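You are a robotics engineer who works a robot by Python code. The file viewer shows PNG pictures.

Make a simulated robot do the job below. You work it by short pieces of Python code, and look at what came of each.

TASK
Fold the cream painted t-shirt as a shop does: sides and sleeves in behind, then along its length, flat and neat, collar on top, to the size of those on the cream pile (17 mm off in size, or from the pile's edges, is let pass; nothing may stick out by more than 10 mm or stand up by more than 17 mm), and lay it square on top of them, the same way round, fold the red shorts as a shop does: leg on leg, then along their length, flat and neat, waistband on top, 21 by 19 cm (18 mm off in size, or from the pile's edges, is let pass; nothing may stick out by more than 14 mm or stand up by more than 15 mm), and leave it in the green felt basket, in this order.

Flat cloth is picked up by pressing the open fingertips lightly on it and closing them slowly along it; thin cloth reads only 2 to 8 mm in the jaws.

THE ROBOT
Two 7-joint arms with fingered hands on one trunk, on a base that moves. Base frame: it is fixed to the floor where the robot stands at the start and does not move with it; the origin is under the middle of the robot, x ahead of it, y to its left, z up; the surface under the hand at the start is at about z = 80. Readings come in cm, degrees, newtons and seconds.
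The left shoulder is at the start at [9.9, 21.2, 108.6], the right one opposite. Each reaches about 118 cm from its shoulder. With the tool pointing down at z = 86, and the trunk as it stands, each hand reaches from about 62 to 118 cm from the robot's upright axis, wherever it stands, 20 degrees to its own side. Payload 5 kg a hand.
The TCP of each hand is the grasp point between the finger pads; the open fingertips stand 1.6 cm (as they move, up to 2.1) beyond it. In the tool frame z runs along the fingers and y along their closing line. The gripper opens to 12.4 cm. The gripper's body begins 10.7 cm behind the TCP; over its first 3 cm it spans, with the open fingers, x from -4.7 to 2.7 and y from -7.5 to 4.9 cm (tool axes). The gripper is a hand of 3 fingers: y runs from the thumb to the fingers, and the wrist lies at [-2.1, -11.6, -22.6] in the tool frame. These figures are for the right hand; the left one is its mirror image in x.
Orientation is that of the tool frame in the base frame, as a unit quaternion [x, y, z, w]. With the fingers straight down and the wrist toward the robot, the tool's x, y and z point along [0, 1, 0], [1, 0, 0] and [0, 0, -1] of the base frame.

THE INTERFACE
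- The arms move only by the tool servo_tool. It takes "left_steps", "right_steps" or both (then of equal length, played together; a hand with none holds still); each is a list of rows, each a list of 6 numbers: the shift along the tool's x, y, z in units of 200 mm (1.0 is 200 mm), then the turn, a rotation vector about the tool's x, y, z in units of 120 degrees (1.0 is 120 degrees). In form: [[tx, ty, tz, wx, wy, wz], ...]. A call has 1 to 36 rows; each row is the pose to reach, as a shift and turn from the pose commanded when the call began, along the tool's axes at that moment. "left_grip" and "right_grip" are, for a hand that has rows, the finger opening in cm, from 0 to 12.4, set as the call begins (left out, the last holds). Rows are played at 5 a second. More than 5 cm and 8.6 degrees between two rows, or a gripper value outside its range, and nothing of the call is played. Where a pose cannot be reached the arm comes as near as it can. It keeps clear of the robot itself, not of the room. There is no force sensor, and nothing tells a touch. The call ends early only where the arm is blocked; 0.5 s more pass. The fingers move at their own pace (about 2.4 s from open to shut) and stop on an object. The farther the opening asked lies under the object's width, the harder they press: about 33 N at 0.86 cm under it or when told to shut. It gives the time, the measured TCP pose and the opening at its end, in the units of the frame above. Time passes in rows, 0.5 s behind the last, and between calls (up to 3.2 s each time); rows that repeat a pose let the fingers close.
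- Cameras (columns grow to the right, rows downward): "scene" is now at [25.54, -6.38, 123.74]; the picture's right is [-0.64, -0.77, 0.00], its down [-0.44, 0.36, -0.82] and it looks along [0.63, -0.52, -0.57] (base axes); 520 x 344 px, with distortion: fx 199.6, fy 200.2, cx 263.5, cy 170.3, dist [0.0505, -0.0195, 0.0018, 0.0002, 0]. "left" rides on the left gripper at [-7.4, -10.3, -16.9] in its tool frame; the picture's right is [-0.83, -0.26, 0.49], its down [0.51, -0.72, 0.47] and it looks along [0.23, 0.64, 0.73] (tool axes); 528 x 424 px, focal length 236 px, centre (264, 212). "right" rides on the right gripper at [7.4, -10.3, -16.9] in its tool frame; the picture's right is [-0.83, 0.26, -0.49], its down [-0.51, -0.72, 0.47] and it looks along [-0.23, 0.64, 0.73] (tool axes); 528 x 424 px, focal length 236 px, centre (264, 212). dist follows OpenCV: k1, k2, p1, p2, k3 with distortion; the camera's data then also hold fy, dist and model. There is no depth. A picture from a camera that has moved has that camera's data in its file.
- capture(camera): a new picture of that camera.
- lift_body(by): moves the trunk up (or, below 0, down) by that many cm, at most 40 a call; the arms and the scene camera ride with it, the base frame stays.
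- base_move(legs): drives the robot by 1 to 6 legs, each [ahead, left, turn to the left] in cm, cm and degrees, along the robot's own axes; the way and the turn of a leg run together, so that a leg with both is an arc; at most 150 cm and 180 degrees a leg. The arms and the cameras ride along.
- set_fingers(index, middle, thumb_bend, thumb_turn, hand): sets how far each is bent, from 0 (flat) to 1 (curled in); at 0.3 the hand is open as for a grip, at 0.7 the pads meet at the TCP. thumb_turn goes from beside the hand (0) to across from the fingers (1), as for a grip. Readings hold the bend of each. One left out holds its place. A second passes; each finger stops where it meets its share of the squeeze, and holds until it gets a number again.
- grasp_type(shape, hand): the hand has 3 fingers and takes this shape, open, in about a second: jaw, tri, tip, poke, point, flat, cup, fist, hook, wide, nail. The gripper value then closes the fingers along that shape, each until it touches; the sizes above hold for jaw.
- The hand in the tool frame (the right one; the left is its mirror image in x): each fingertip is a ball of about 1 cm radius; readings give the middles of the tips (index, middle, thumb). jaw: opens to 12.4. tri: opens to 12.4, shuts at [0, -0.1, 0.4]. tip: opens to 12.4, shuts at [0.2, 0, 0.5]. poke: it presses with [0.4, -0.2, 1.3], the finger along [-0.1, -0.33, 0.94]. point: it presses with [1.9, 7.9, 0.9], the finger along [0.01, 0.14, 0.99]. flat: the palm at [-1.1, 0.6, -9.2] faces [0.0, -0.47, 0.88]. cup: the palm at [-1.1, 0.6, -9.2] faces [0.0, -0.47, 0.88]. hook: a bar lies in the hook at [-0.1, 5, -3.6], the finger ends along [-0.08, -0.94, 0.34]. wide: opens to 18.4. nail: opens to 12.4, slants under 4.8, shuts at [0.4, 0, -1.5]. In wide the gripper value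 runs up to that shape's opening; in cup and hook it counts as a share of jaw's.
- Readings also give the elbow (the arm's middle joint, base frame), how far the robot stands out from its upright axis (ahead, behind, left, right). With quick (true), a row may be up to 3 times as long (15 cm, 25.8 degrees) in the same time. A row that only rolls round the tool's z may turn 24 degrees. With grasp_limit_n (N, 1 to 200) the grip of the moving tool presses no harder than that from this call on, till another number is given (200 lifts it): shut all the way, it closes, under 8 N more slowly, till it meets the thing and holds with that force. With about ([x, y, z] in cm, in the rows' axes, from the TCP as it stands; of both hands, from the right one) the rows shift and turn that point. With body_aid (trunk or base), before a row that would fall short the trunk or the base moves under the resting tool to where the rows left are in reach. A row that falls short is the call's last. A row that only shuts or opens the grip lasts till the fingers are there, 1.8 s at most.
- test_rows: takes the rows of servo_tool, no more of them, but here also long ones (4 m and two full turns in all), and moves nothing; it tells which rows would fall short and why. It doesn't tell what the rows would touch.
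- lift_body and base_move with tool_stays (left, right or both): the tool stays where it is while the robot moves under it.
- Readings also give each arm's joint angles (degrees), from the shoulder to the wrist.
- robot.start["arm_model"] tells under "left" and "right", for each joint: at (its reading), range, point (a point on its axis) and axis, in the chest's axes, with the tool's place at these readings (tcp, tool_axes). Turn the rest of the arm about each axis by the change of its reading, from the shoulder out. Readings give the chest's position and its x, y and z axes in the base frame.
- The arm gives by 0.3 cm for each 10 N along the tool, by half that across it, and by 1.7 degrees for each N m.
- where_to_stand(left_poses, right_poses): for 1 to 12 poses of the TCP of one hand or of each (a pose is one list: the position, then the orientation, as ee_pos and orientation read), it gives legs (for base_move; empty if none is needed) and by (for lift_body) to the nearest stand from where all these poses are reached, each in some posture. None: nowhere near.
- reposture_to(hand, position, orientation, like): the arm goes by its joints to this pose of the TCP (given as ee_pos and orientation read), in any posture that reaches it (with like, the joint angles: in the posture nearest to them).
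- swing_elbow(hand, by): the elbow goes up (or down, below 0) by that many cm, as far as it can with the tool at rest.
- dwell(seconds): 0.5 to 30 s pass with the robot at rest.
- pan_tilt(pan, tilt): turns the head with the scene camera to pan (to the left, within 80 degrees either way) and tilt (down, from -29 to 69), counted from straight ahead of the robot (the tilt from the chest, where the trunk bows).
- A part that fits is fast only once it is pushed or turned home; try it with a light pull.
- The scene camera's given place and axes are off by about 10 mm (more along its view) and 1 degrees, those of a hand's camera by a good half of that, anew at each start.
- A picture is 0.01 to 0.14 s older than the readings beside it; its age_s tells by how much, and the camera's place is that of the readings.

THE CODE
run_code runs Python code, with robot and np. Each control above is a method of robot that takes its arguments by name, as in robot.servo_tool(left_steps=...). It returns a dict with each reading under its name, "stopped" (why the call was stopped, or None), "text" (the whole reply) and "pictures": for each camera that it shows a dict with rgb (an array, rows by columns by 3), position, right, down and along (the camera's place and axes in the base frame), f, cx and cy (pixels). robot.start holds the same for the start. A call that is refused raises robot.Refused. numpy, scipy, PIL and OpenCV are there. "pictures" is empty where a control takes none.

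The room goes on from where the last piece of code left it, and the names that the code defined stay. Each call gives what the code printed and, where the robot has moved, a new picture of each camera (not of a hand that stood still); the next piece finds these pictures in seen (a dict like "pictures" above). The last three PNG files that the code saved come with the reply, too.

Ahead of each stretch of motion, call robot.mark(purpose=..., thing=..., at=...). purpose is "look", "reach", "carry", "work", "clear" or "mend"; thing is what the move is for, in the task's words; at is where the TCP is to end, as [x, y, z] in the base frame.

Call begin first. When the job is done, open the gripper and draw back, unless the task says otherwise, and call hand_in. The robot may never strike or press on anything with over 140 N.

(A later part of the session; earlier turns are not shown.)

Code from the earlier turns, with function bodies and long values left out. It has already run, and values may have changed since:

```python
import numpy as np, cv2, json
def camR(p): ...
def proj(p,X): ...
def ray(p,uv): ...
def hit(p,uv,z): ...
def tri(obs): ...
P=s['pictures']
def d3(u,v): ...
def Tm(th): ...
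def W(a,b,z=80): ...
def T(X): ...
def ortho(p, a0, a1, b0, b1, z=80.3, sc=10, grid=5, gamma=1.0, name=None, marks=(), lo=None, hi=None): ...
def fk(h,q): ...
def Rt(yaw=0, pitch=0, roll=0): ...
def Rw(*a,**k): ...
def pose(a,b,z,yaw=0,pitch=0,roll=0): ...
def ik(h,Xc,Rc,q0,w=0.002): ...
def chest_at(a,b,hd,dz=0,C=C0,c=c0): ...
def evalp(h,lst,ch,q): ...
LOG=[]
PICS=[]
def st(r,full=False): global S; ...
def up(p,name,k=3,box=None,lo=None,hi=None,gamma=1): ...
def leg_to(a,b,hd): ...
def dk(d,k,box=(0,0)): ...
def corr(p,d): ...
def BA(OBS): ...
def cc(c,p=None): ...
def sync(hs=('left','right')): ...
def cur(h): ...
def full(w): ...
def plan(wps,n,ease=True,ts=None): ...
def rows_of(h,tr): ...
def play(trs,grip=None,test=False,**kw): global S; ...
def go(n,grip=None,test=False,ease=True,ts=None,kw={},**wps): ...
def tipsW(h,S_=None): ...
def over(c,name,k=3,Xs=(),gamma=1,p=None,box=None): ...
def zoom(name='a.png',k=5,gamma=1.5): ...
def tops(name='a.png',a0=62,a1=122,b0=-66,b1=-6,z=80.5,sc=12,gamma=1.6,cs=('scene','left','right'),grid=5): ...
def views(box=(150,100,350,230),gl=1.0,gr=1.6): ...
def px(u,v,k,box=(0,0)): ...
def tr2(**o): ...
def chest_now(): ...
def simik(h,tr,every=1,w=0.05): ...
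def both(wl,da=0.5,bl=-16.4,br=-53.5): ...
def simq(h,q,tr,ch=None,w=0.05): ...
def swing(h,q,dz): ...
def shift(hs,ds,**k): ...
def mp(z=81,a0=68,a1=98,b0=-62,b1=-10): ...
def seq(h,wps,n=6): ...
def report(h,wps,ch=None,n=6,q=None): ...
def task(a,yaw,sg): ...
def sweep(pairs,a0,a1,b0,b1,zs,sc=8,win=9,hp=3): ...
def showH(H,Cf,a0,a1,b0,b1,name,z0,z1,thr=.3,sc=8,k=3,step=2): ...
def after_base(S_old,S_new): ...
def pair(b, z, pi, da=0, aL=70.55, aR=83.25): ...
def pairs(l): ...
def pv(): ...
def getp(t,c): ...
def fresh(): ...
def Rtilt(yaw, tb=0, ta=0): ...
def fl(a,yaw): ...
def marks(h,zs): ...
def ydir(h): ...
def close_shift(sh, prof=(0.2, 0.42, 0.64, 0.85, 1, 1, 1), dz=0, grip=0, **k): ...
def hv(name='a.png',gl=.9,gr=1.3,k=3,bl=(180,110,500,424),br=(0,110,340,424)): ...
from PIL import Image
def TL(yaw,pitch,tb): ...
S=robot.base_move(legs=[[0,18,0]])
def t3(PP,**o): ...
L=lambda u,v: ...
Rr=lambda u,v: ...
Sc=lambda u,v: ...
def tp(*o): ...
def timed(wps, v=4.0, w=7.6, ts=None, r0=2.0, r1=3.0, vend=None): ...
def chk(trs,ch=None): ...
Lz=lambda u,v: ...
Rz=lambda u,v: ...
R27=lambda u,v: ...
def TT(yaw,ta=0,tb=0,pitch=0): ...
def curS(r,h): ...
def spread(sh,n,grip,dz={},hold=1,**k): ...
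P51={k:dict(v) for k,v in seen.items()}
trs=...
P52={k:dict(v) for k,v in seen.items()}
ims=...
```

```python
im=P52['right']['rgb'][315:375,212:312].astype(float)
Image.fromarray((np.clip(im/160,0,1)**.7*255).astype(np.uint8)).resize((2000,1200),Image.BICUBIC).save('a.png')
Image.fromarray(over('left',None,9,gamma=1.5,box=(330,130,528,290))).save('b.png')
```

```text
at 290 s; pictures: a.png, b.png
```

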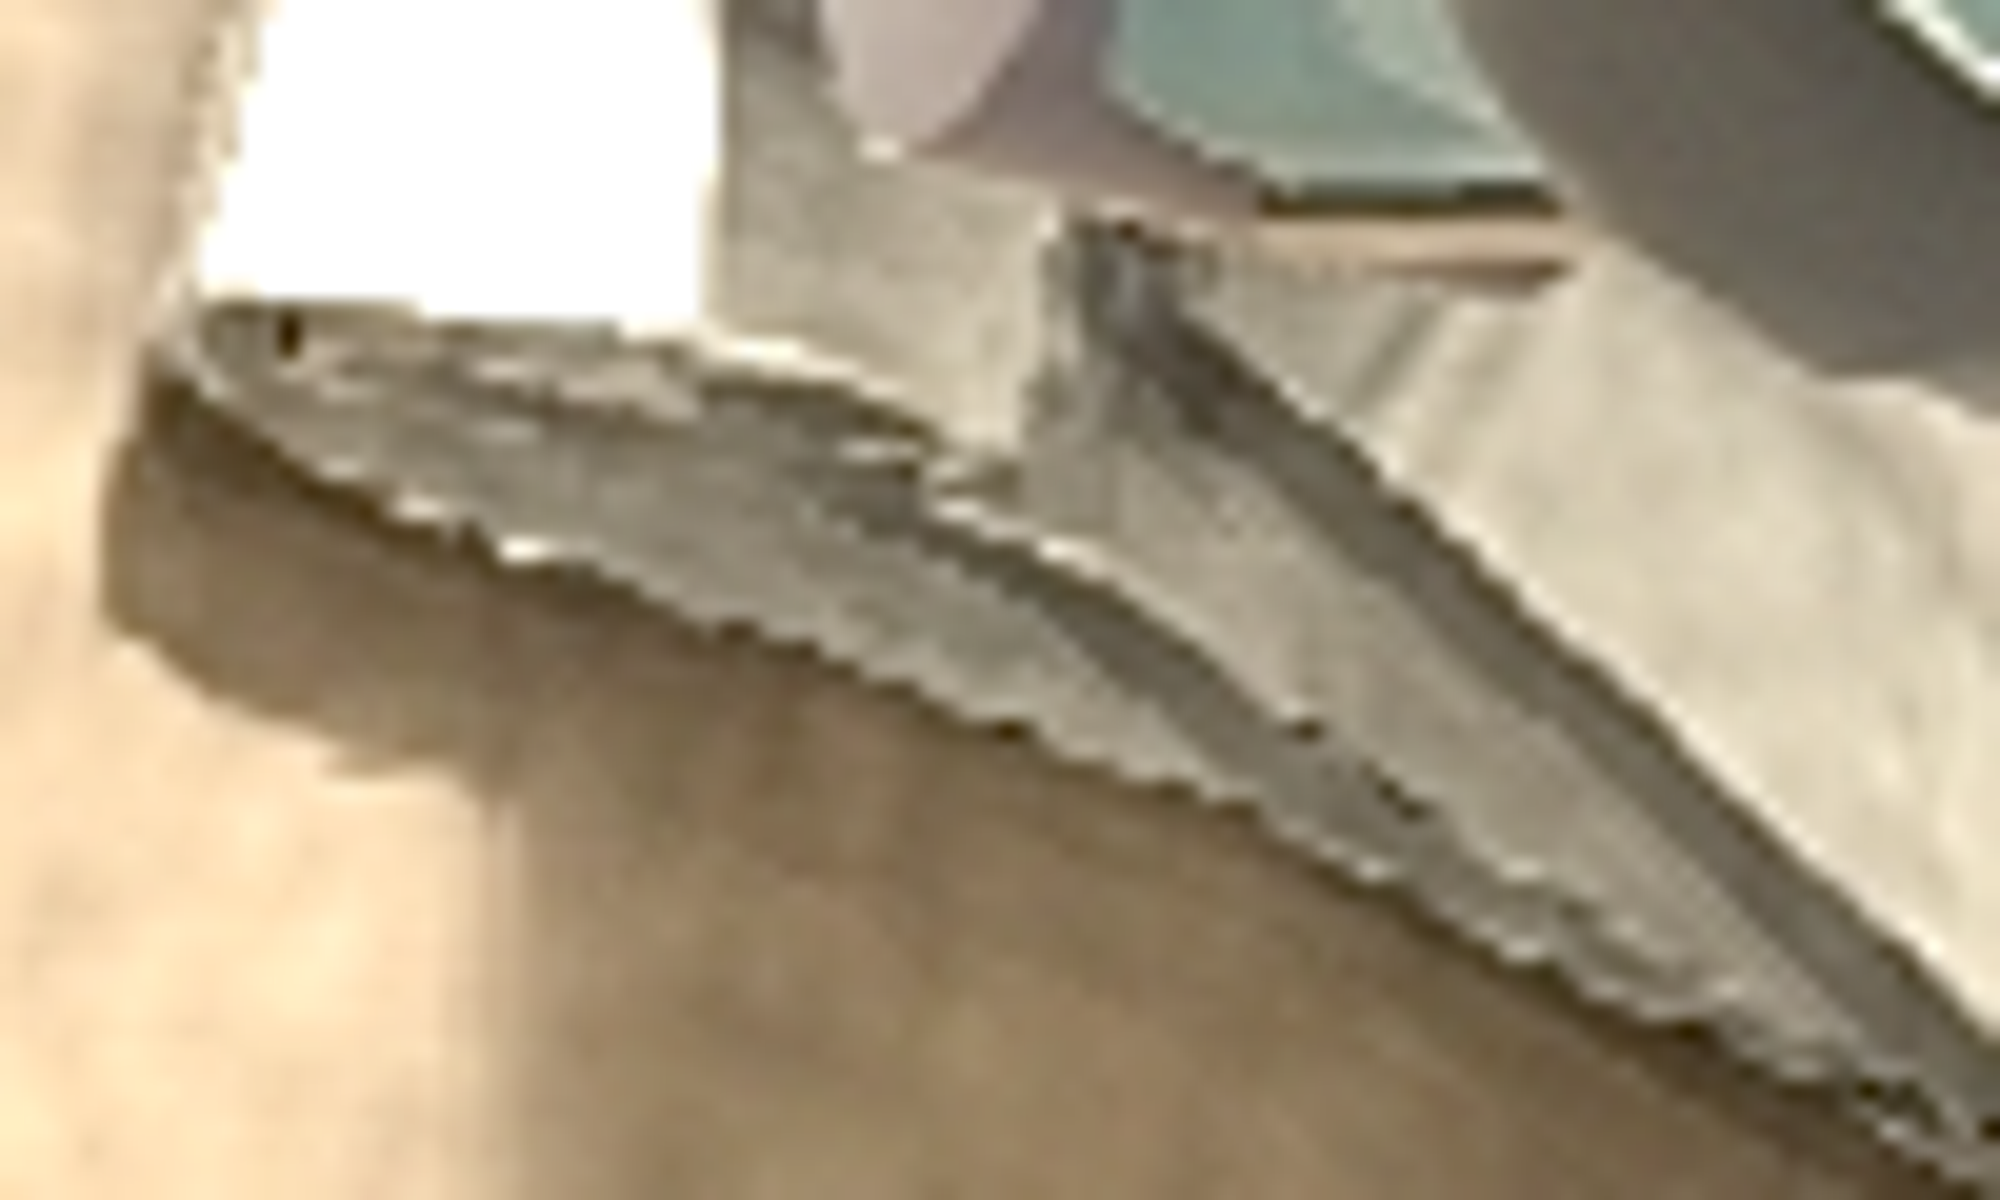

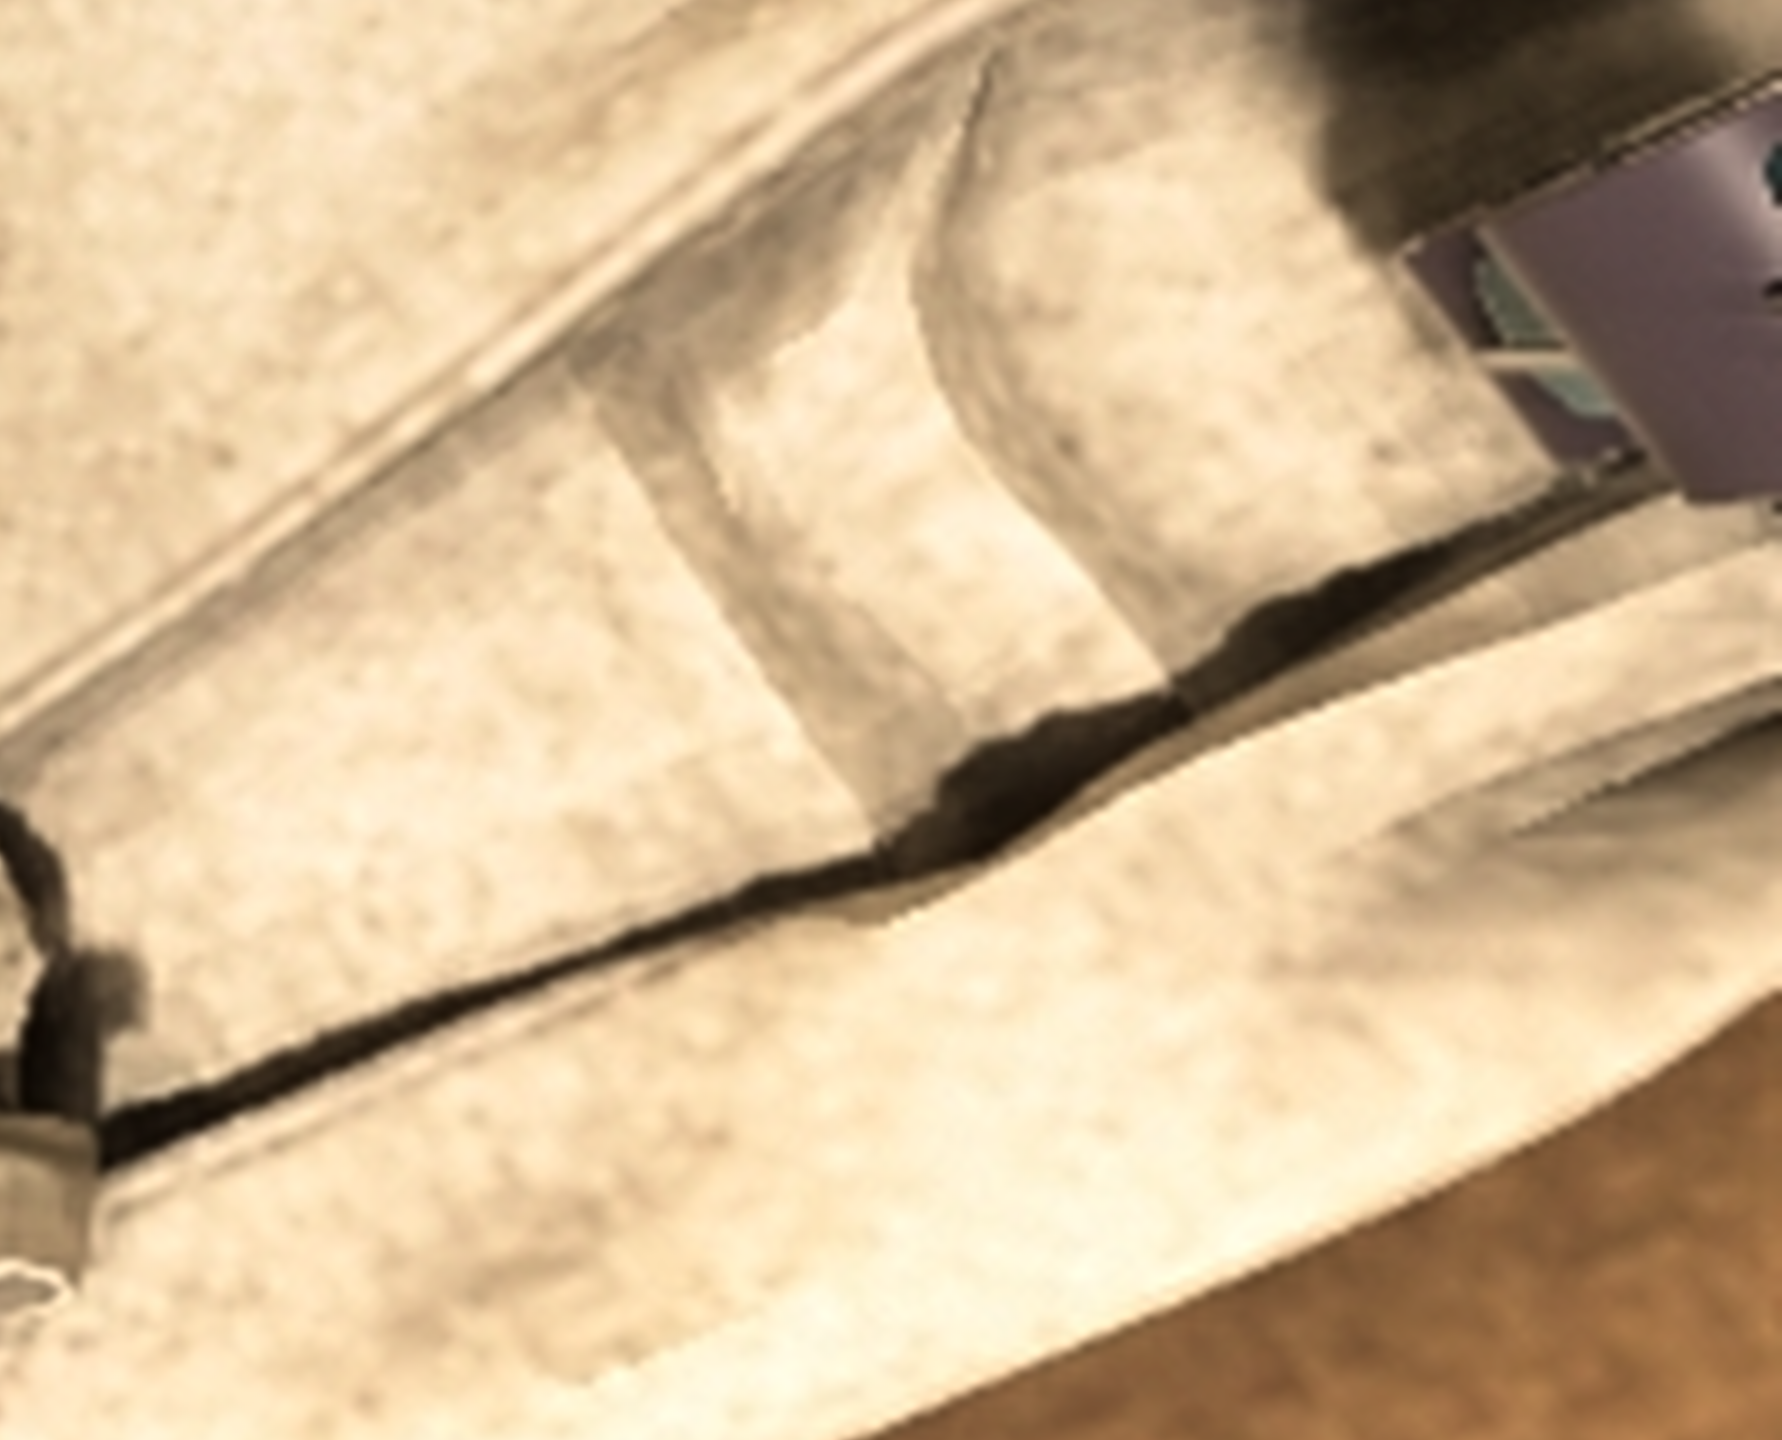

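```python
def bytip(h,k,p,yaw,pitch=0,roll=0,tips=None):
    t=np.array(tips if tips is not None else S[h+'_fingertips'],float)
    t={'i':t[0],'m':t[1],'t':t[2],'f':(t[0]+t[1])/2}[k]
    return tuple(np.r_[np.array(p,float)-Rt(yaw,pitch,roll)@t,yaw,pitch,roll])
wp=[bytip('right','i',p,90,pt) for p,pt in (((80.9,-46.0,82.25),-8),((80.1,-46.8,82.15),-17),((79.8,-49,82.1),-24),((79.7,-52,82.1),-25),((79.7,-55.3,82.1),-25))]
print(np.round(wp,1))
trs=timed({'right':wp},v=1.0,w=4,vend=0.6)
chk(trs)
robot.mark(purpose='work',thing='cream painted t-shirt',at=[float(x) for x in W(*wp[-1][:3])])
play(trs)
fresh(); P53={k:dict(v) for k,v in seen.items()}
ims=[ortho(cc(c,P53[c]),68,100,-62,-8,z=81.0,sc=18,grid=2,gamma=g) for c,g in (('scene',1.5),('left',1.5),('right',1.8))]
Image.fromarray(np.vstack(ims)).save('a.png')
Image.fromarray(over('right',None,7,gamma=1.2,box=(170,60,400,330))).save('b.png')
```

```text
[[ 81.6 -49.3  83.2  90.   -8.    0. ]
 [ 80.8 -49.9  83.6  90.  -17.    0. ]
 [ 80.6 -51.9  83.9  90.  -24.    0. ]
 [ 80.4 -54.9  84.   90.  -25.    0. ]
 [ 80.4 -58.2  84.   90.  -25.    0. ]]
right 16 rows; maxstep 3.0 |q6|min 68.0 err 0.0 marg 36.0 end [ 83.  50. -71.  93.  80. -79. -51.] elb [ 47. -85. 113.]
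t 293.0 stopped None wall 61s ["right joints allow a turn about the tool's z of"]
  right [ 80.6  -58.24  84.09] err [ 0.15 -0.08  0.09] rot [ 0.3  0.  -0.2] w 4.99 tipz [82.18 82.17 85.37] tips [[0.75, 3.4, 0.51], [-1.62, 3.56, 0.44], [-0.03, -3.67, 0.32]] elb [ 47. -85. 113.] q [ 84.  50. -72.  92.  81. -79. -51.]
at 293 s; pictures: scene, right, a.png, b.png
```

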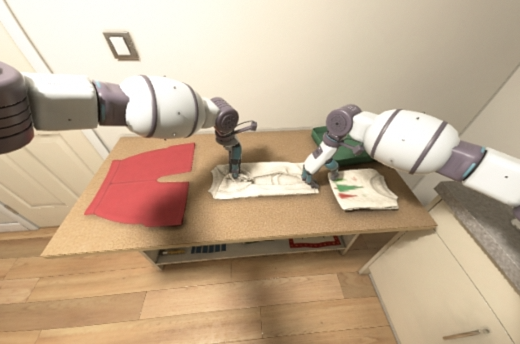

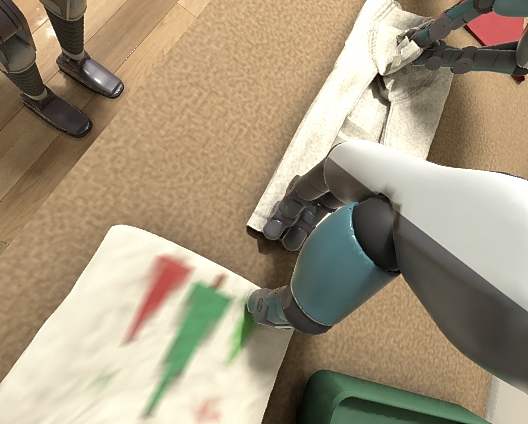

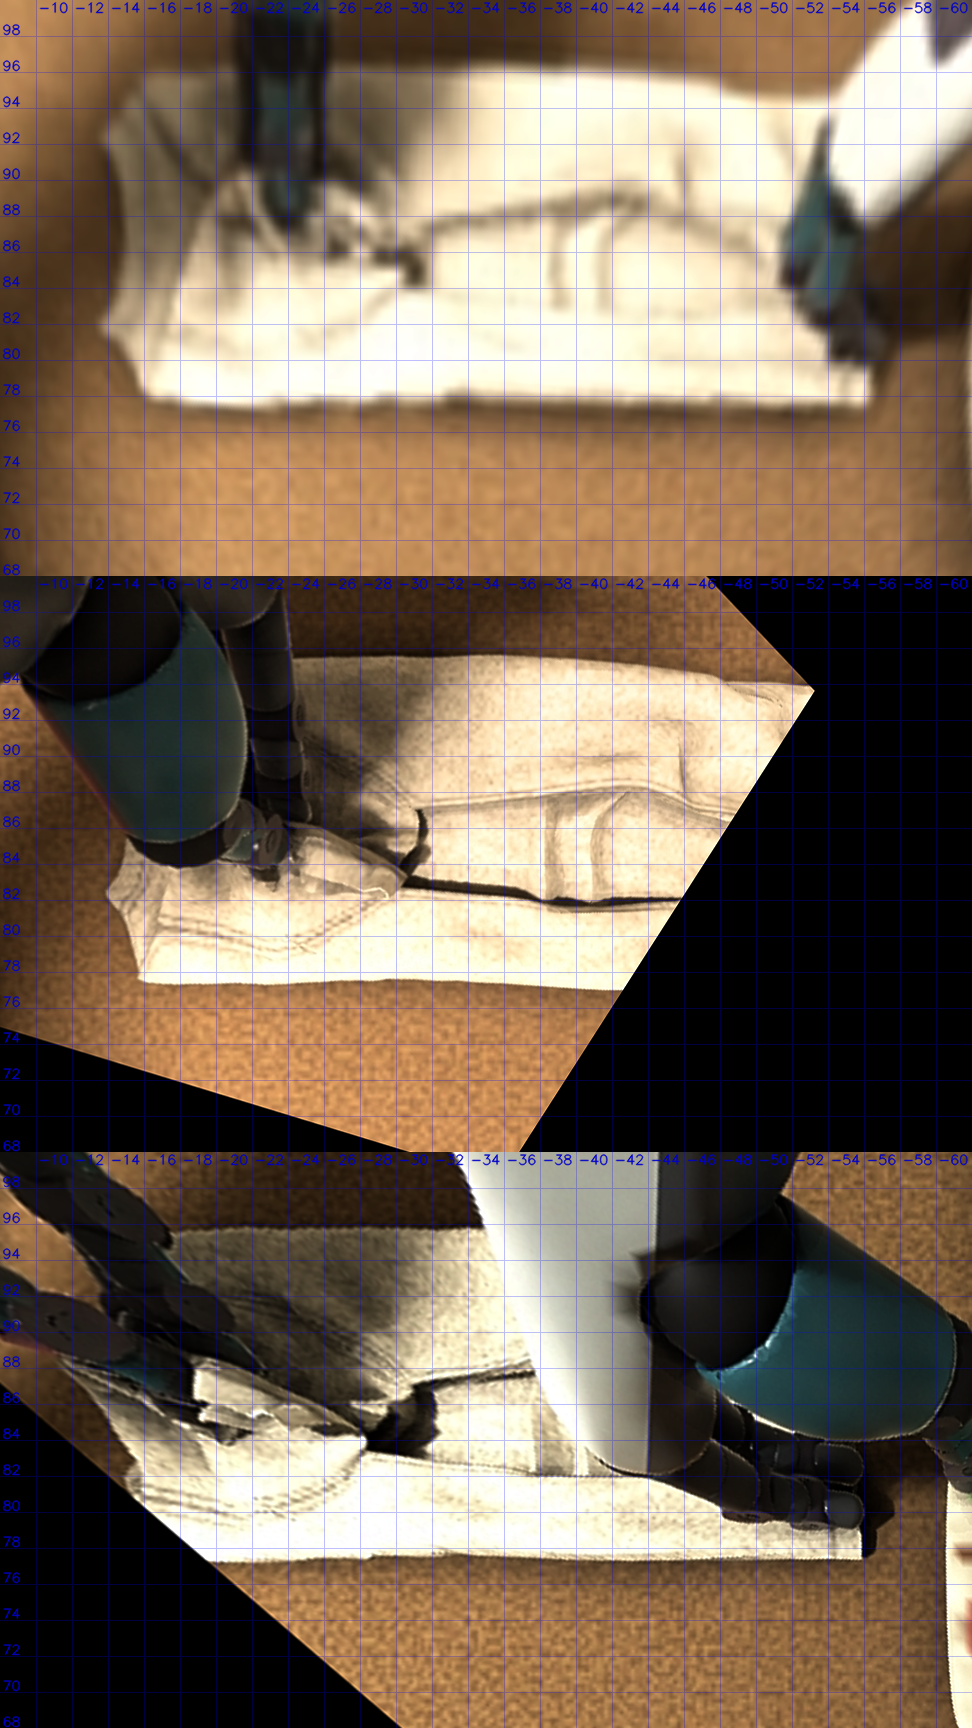

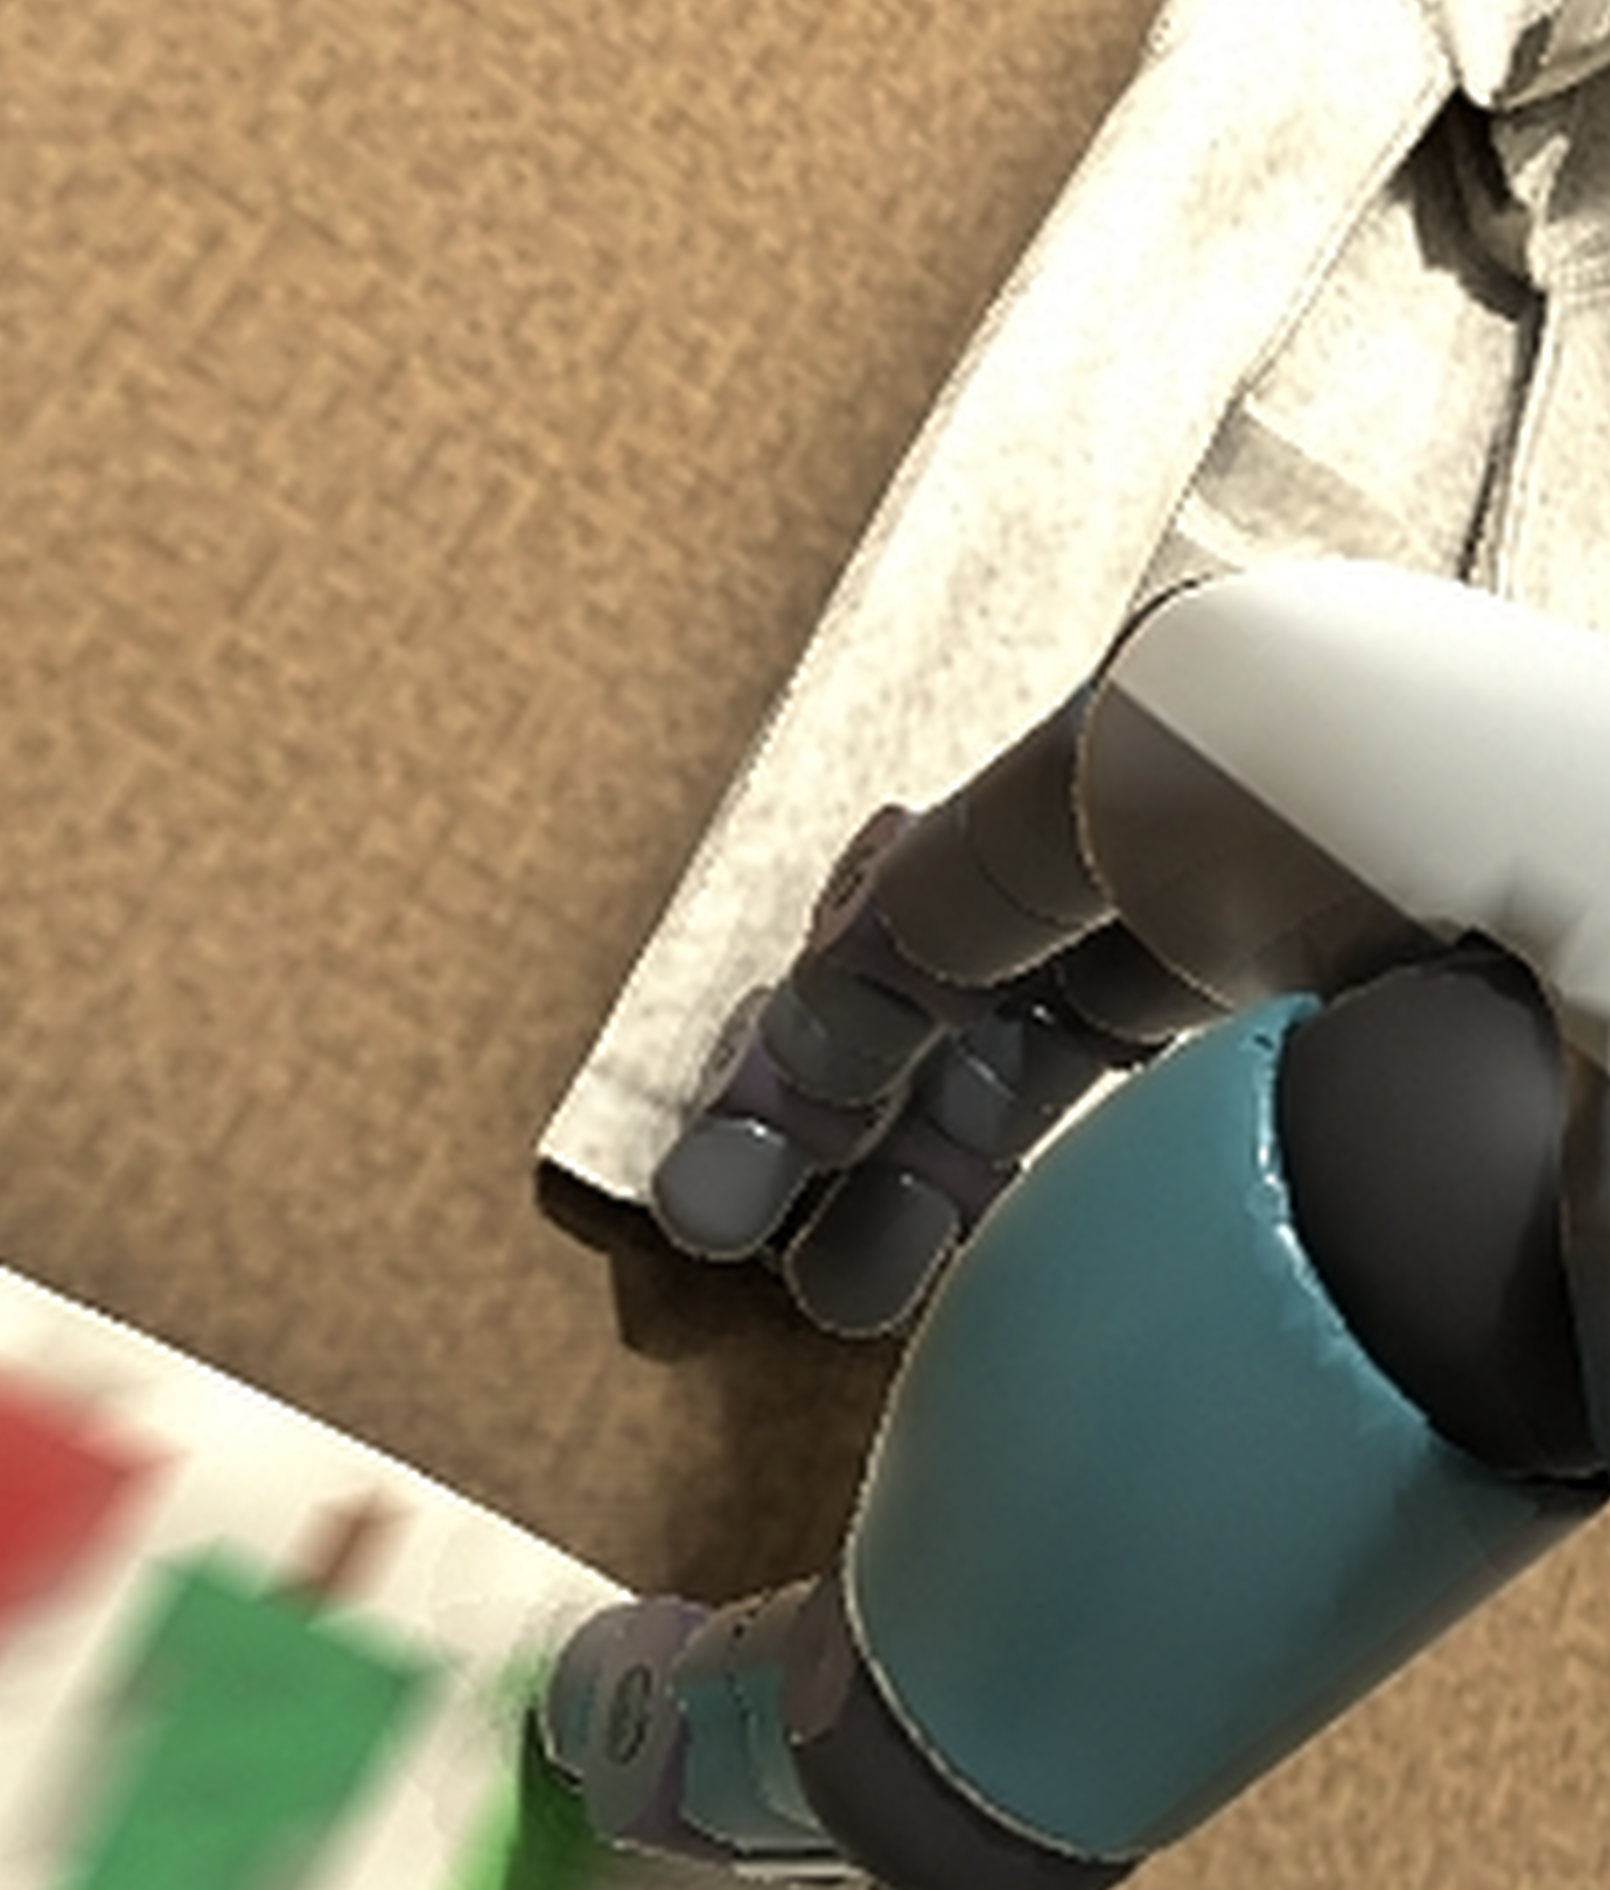

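```python
trs=timed({'left':[(87.8,-24.6,84.5,0,-28,0),(89.8,-24.6,84.7,0,-20,0),(91.8,-24.6,85.4,0,-12,0),(91.8,-24.3,88,0,-6,0),(88,-23.5,90,0,0,0)],
 'right':[(80.5,-58.3,85.2,90,-24,0),(80.4,-57,87,90,-17,0),(80.2,-53,88.5,90,-9,0),(80,-49,89,90,-3,0),(80,-47,89,90,0,0)]},v=1.3,vend=0.8,ts=[.16,.38,.58,.78,1])
chk(trs)
robot.mark(purpose='clear',thing='cream painted t-shirt',at=[float(x) for x in W(88,-23.5,90)])
play(trs,grip={'left':2.5,'right':2})
fresh(); P54={k:dict(v) for k,v in seen.items()}
ims=[ortho(cc(c,P54[c]),68,100,-62,-8,z=81.0,sc=18,grid=2,gamma=g) for c,g in (('scene',1.5),('left',1.5),('right',1.8))]
Image.fromarray(np.vstack(ims)).save('a.png')
Image.fromarray(over('left',None,6,gamma=1.2,box=(180,150,480,424))).save('b.png')
Image.fromarray(over('right',None,6,gamma=1.5,box=(180,70,410,410))).save('c.png')
```

```text
left 16 rows; maxstep 5.0 |q6|min 53.0 err 0.1 marg 29.0 end [ 119.   33. -118.  103.   48.  -58.   90.] elb [ 59.  15. 131.]
right 16 rows; maxstep 3.0 |q6|min 69.0 err 0.0 marg 36.0 end [ 79.  49. -63.  95.  98. -69. -55.] elb [ 46. -85. 111.]
t 296.7 stopped None wall 37s ["left joints allow a turn about the tool's z of", "right joints allow a turn about the tool's z of"]
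  left [ 88.02 -23.37  89.97] err [ 0.02  0.13 -0.03] rot [ 0.3 -0.3  0.3] w 2.72 tipz [89.48 89.44 89.67] tips [[-0.91, 2.34, 0.48], [1.58, 2.23, 0.51], [0.02, -2.42, 0.31]] elb [ 59.  14. 133.] q [ 121.   32. -121.  103.   49.  -55.   91.]
  right [ 80.1  -46.98  89.05] err [0.1  0.02 0.05] rot [ 0.2 -0.3 -0.1] w 1.89 tipz [88.59 88.56 88.6 ] tips [[0.78, 1.99, 0.45], [-1.45, 1.93, 0.49], [0.04, -2.02, 0.46]] elb [ 46. -84. 111.] q [ 79.  49. -63.  95.  98. -69. -55.]
at 297 s; pictures: scene, right, left, a.png, b.png
```

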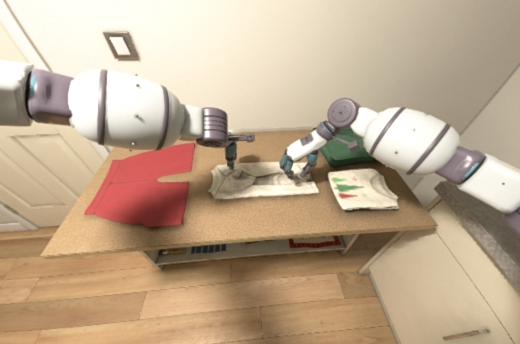

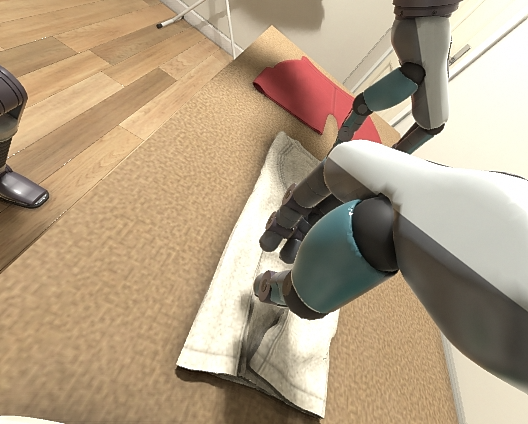

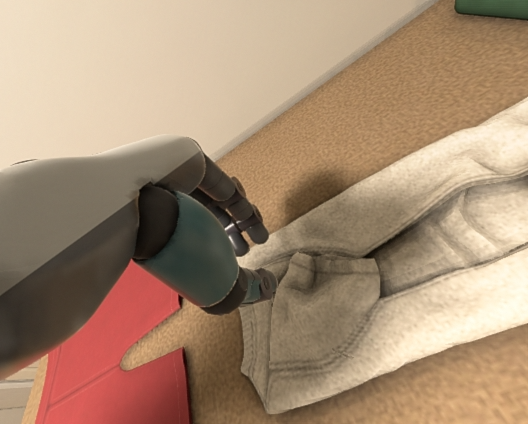

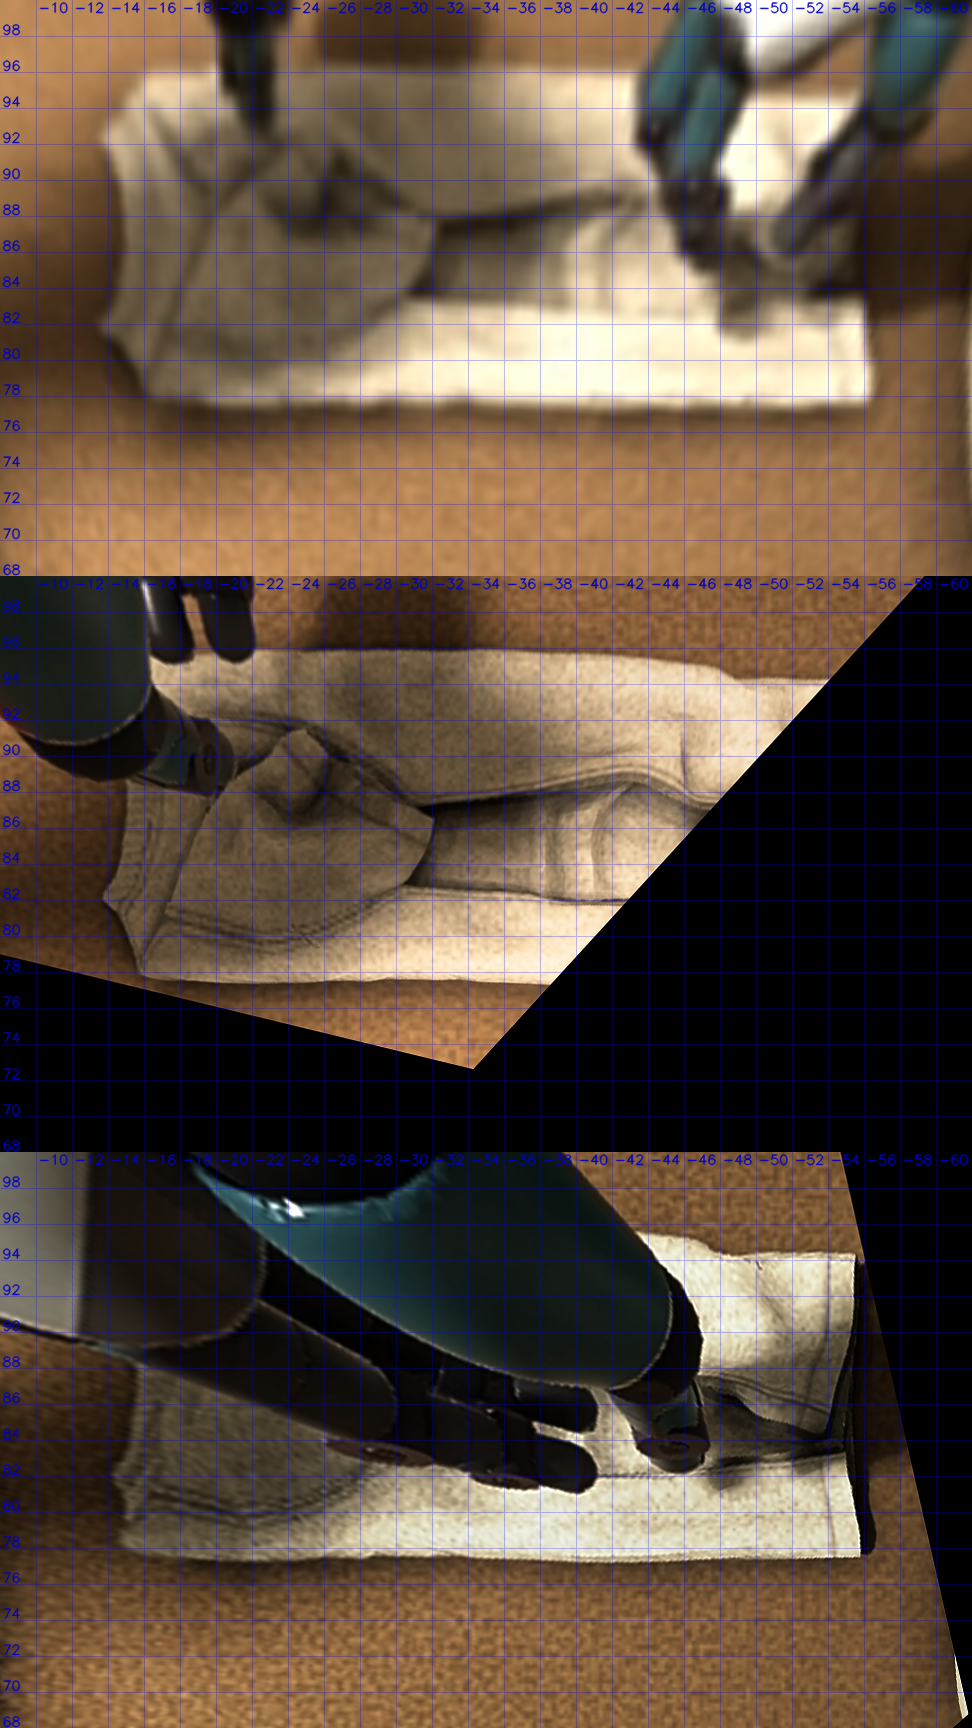

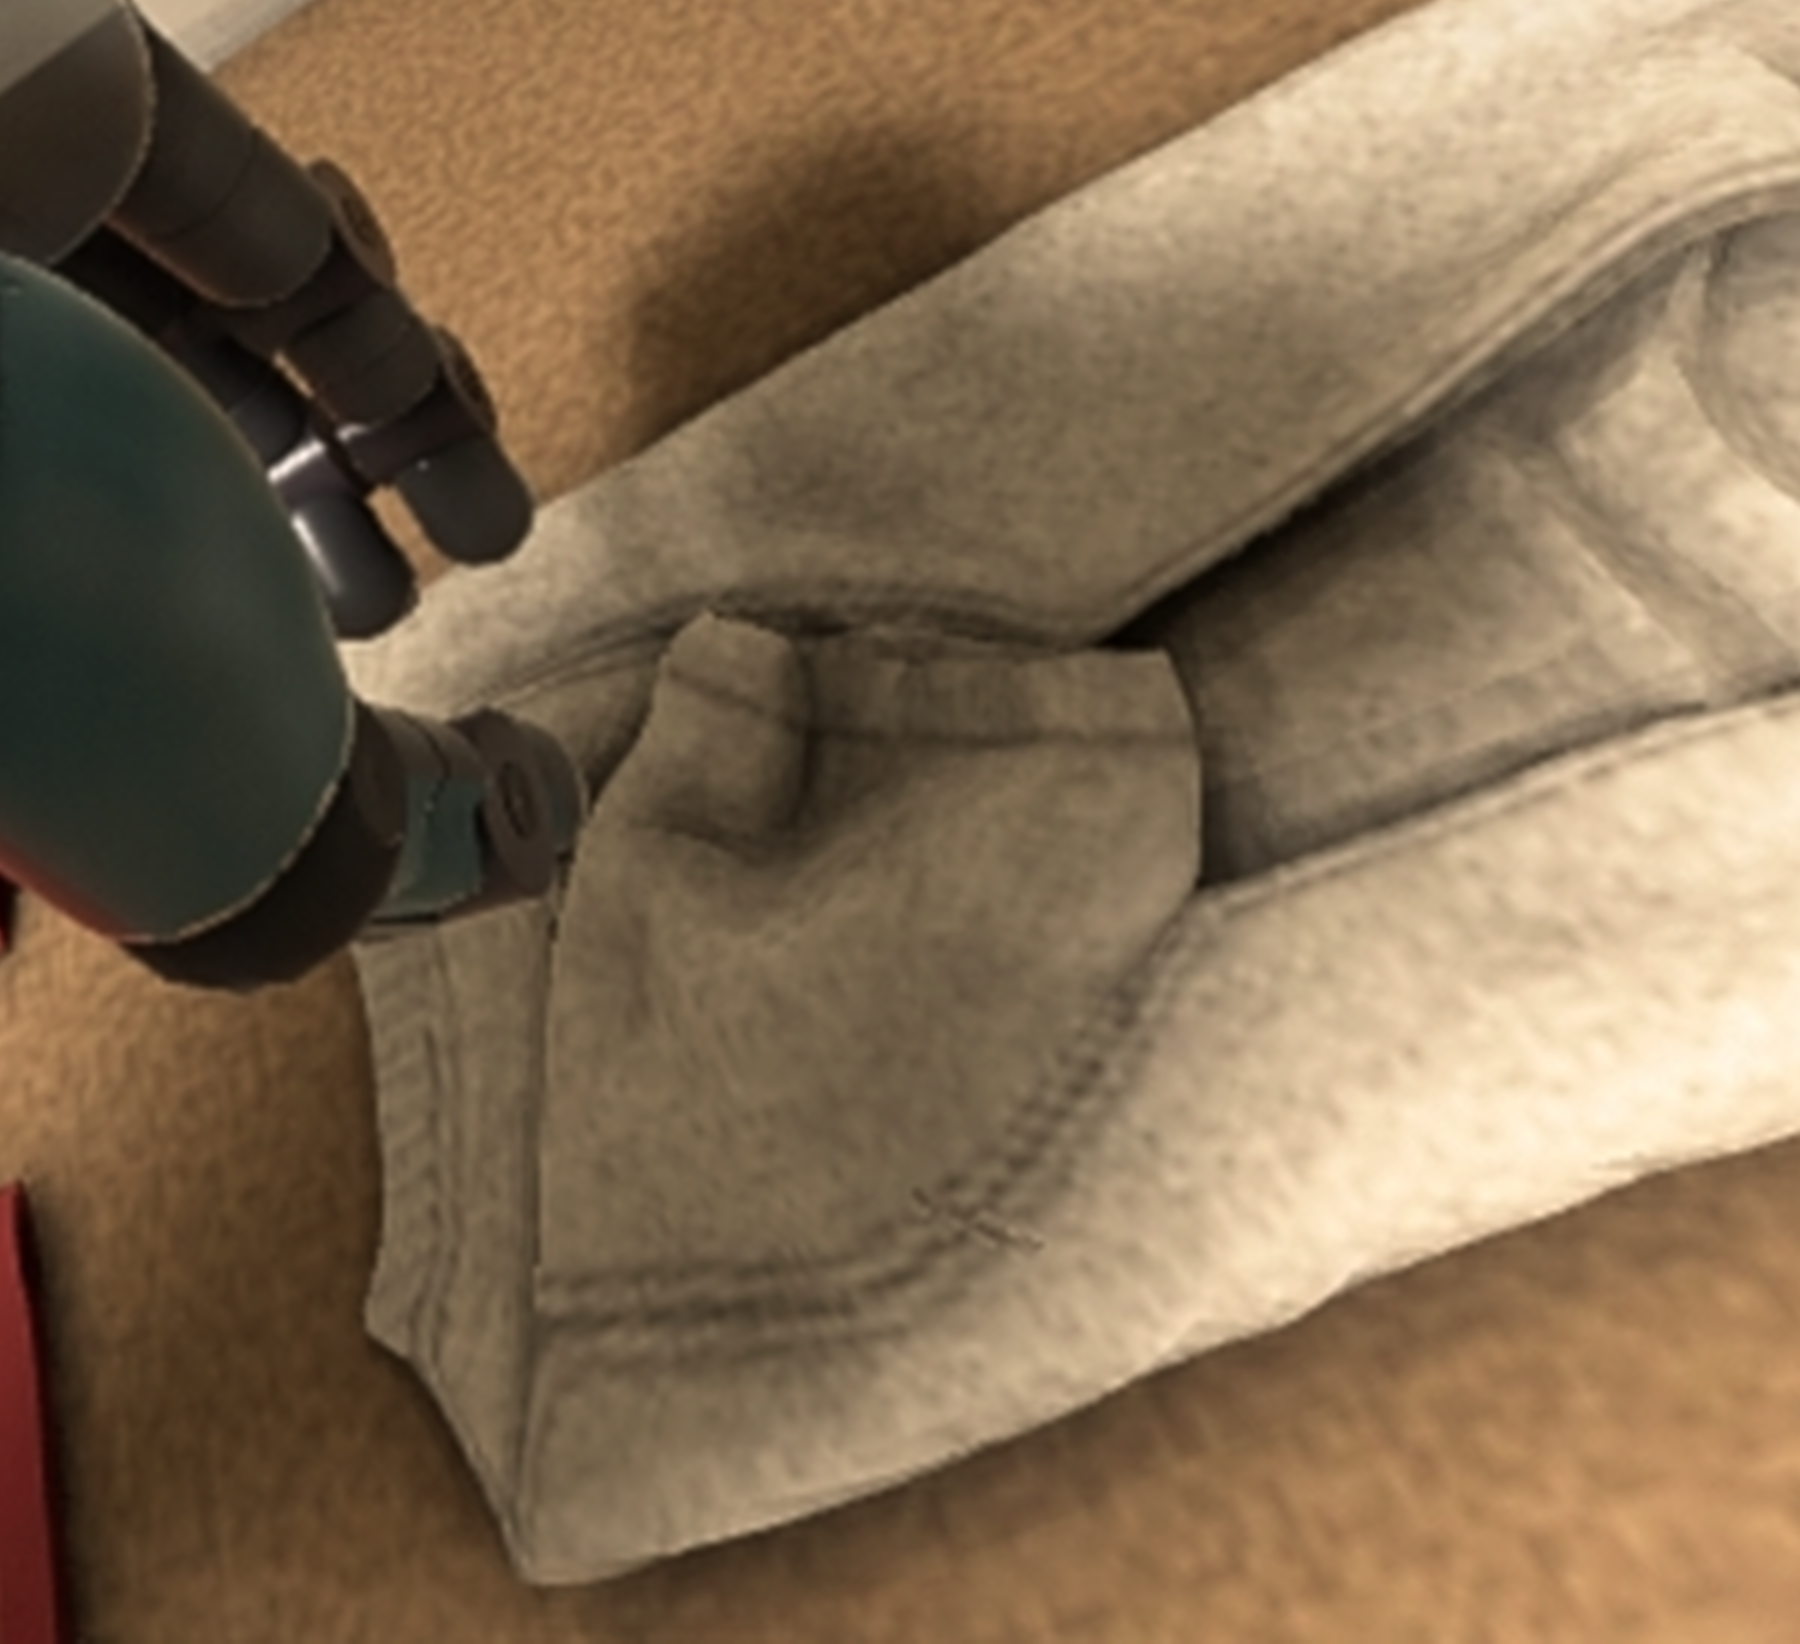

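```python
print([ (i,c,round(LOG[i]['t'],1)) for i,c,p in PICS[:14]])
print(type(P), list(P.keys()) if isinstance(P,dict) else None)
ims=[]
for i,c,p in PICS[:9]:
    im=ortho(cc(c,p),58,122,-66,-6,z=80.6,sc=10,grid=5,gamma=1.4); cv2.putText(im,f'{i} {c}',(200,40),0,1,(255,0,255),2); ims.append(im)
Image.fromarray(np.vstack([np.hstack(ims[k:k+3]) for k in (0,3,6)])).save('a.png')
```

```text
[(0, 'scene', 0.0), (0, 'right', 0.0), (0, 'left', 0.0)]
<class 'dict'> ['scene', 'right', 'left']
Traceback (most recent call last):
  File "code149", line 7, in <module>
    Image.fromarray(np.vstack([np.hstack(ims[k:k+3]) for k in (0,3,6)])).save('a.png')
                               ~~~~~~~~~^^^^^^^^^^^^
ValueError: need at least one array to concatenate
at 297 s; pictures: none, as the robot has not moved
```

```python
ims=[]
for nm in ('P','P1','P2'):
    PP=globals()[nm]
    for c in ('scene','left','right'):
        im=ortho(cc(c,PP[c]),58,122,-66,-6,z=80.6,sc=10,grid=5,gamma=1.4); cv2.putText(im,f'{nm} {c}',(200,40),0,1,(255,0,255),2); ims.append(im)
Image.fromarray(np.vstack([np.hstack(ims[k:k+3]) for k in (0,3,6)])).save('a.png')
```

```text
at 297 s; pictures: a.png
```

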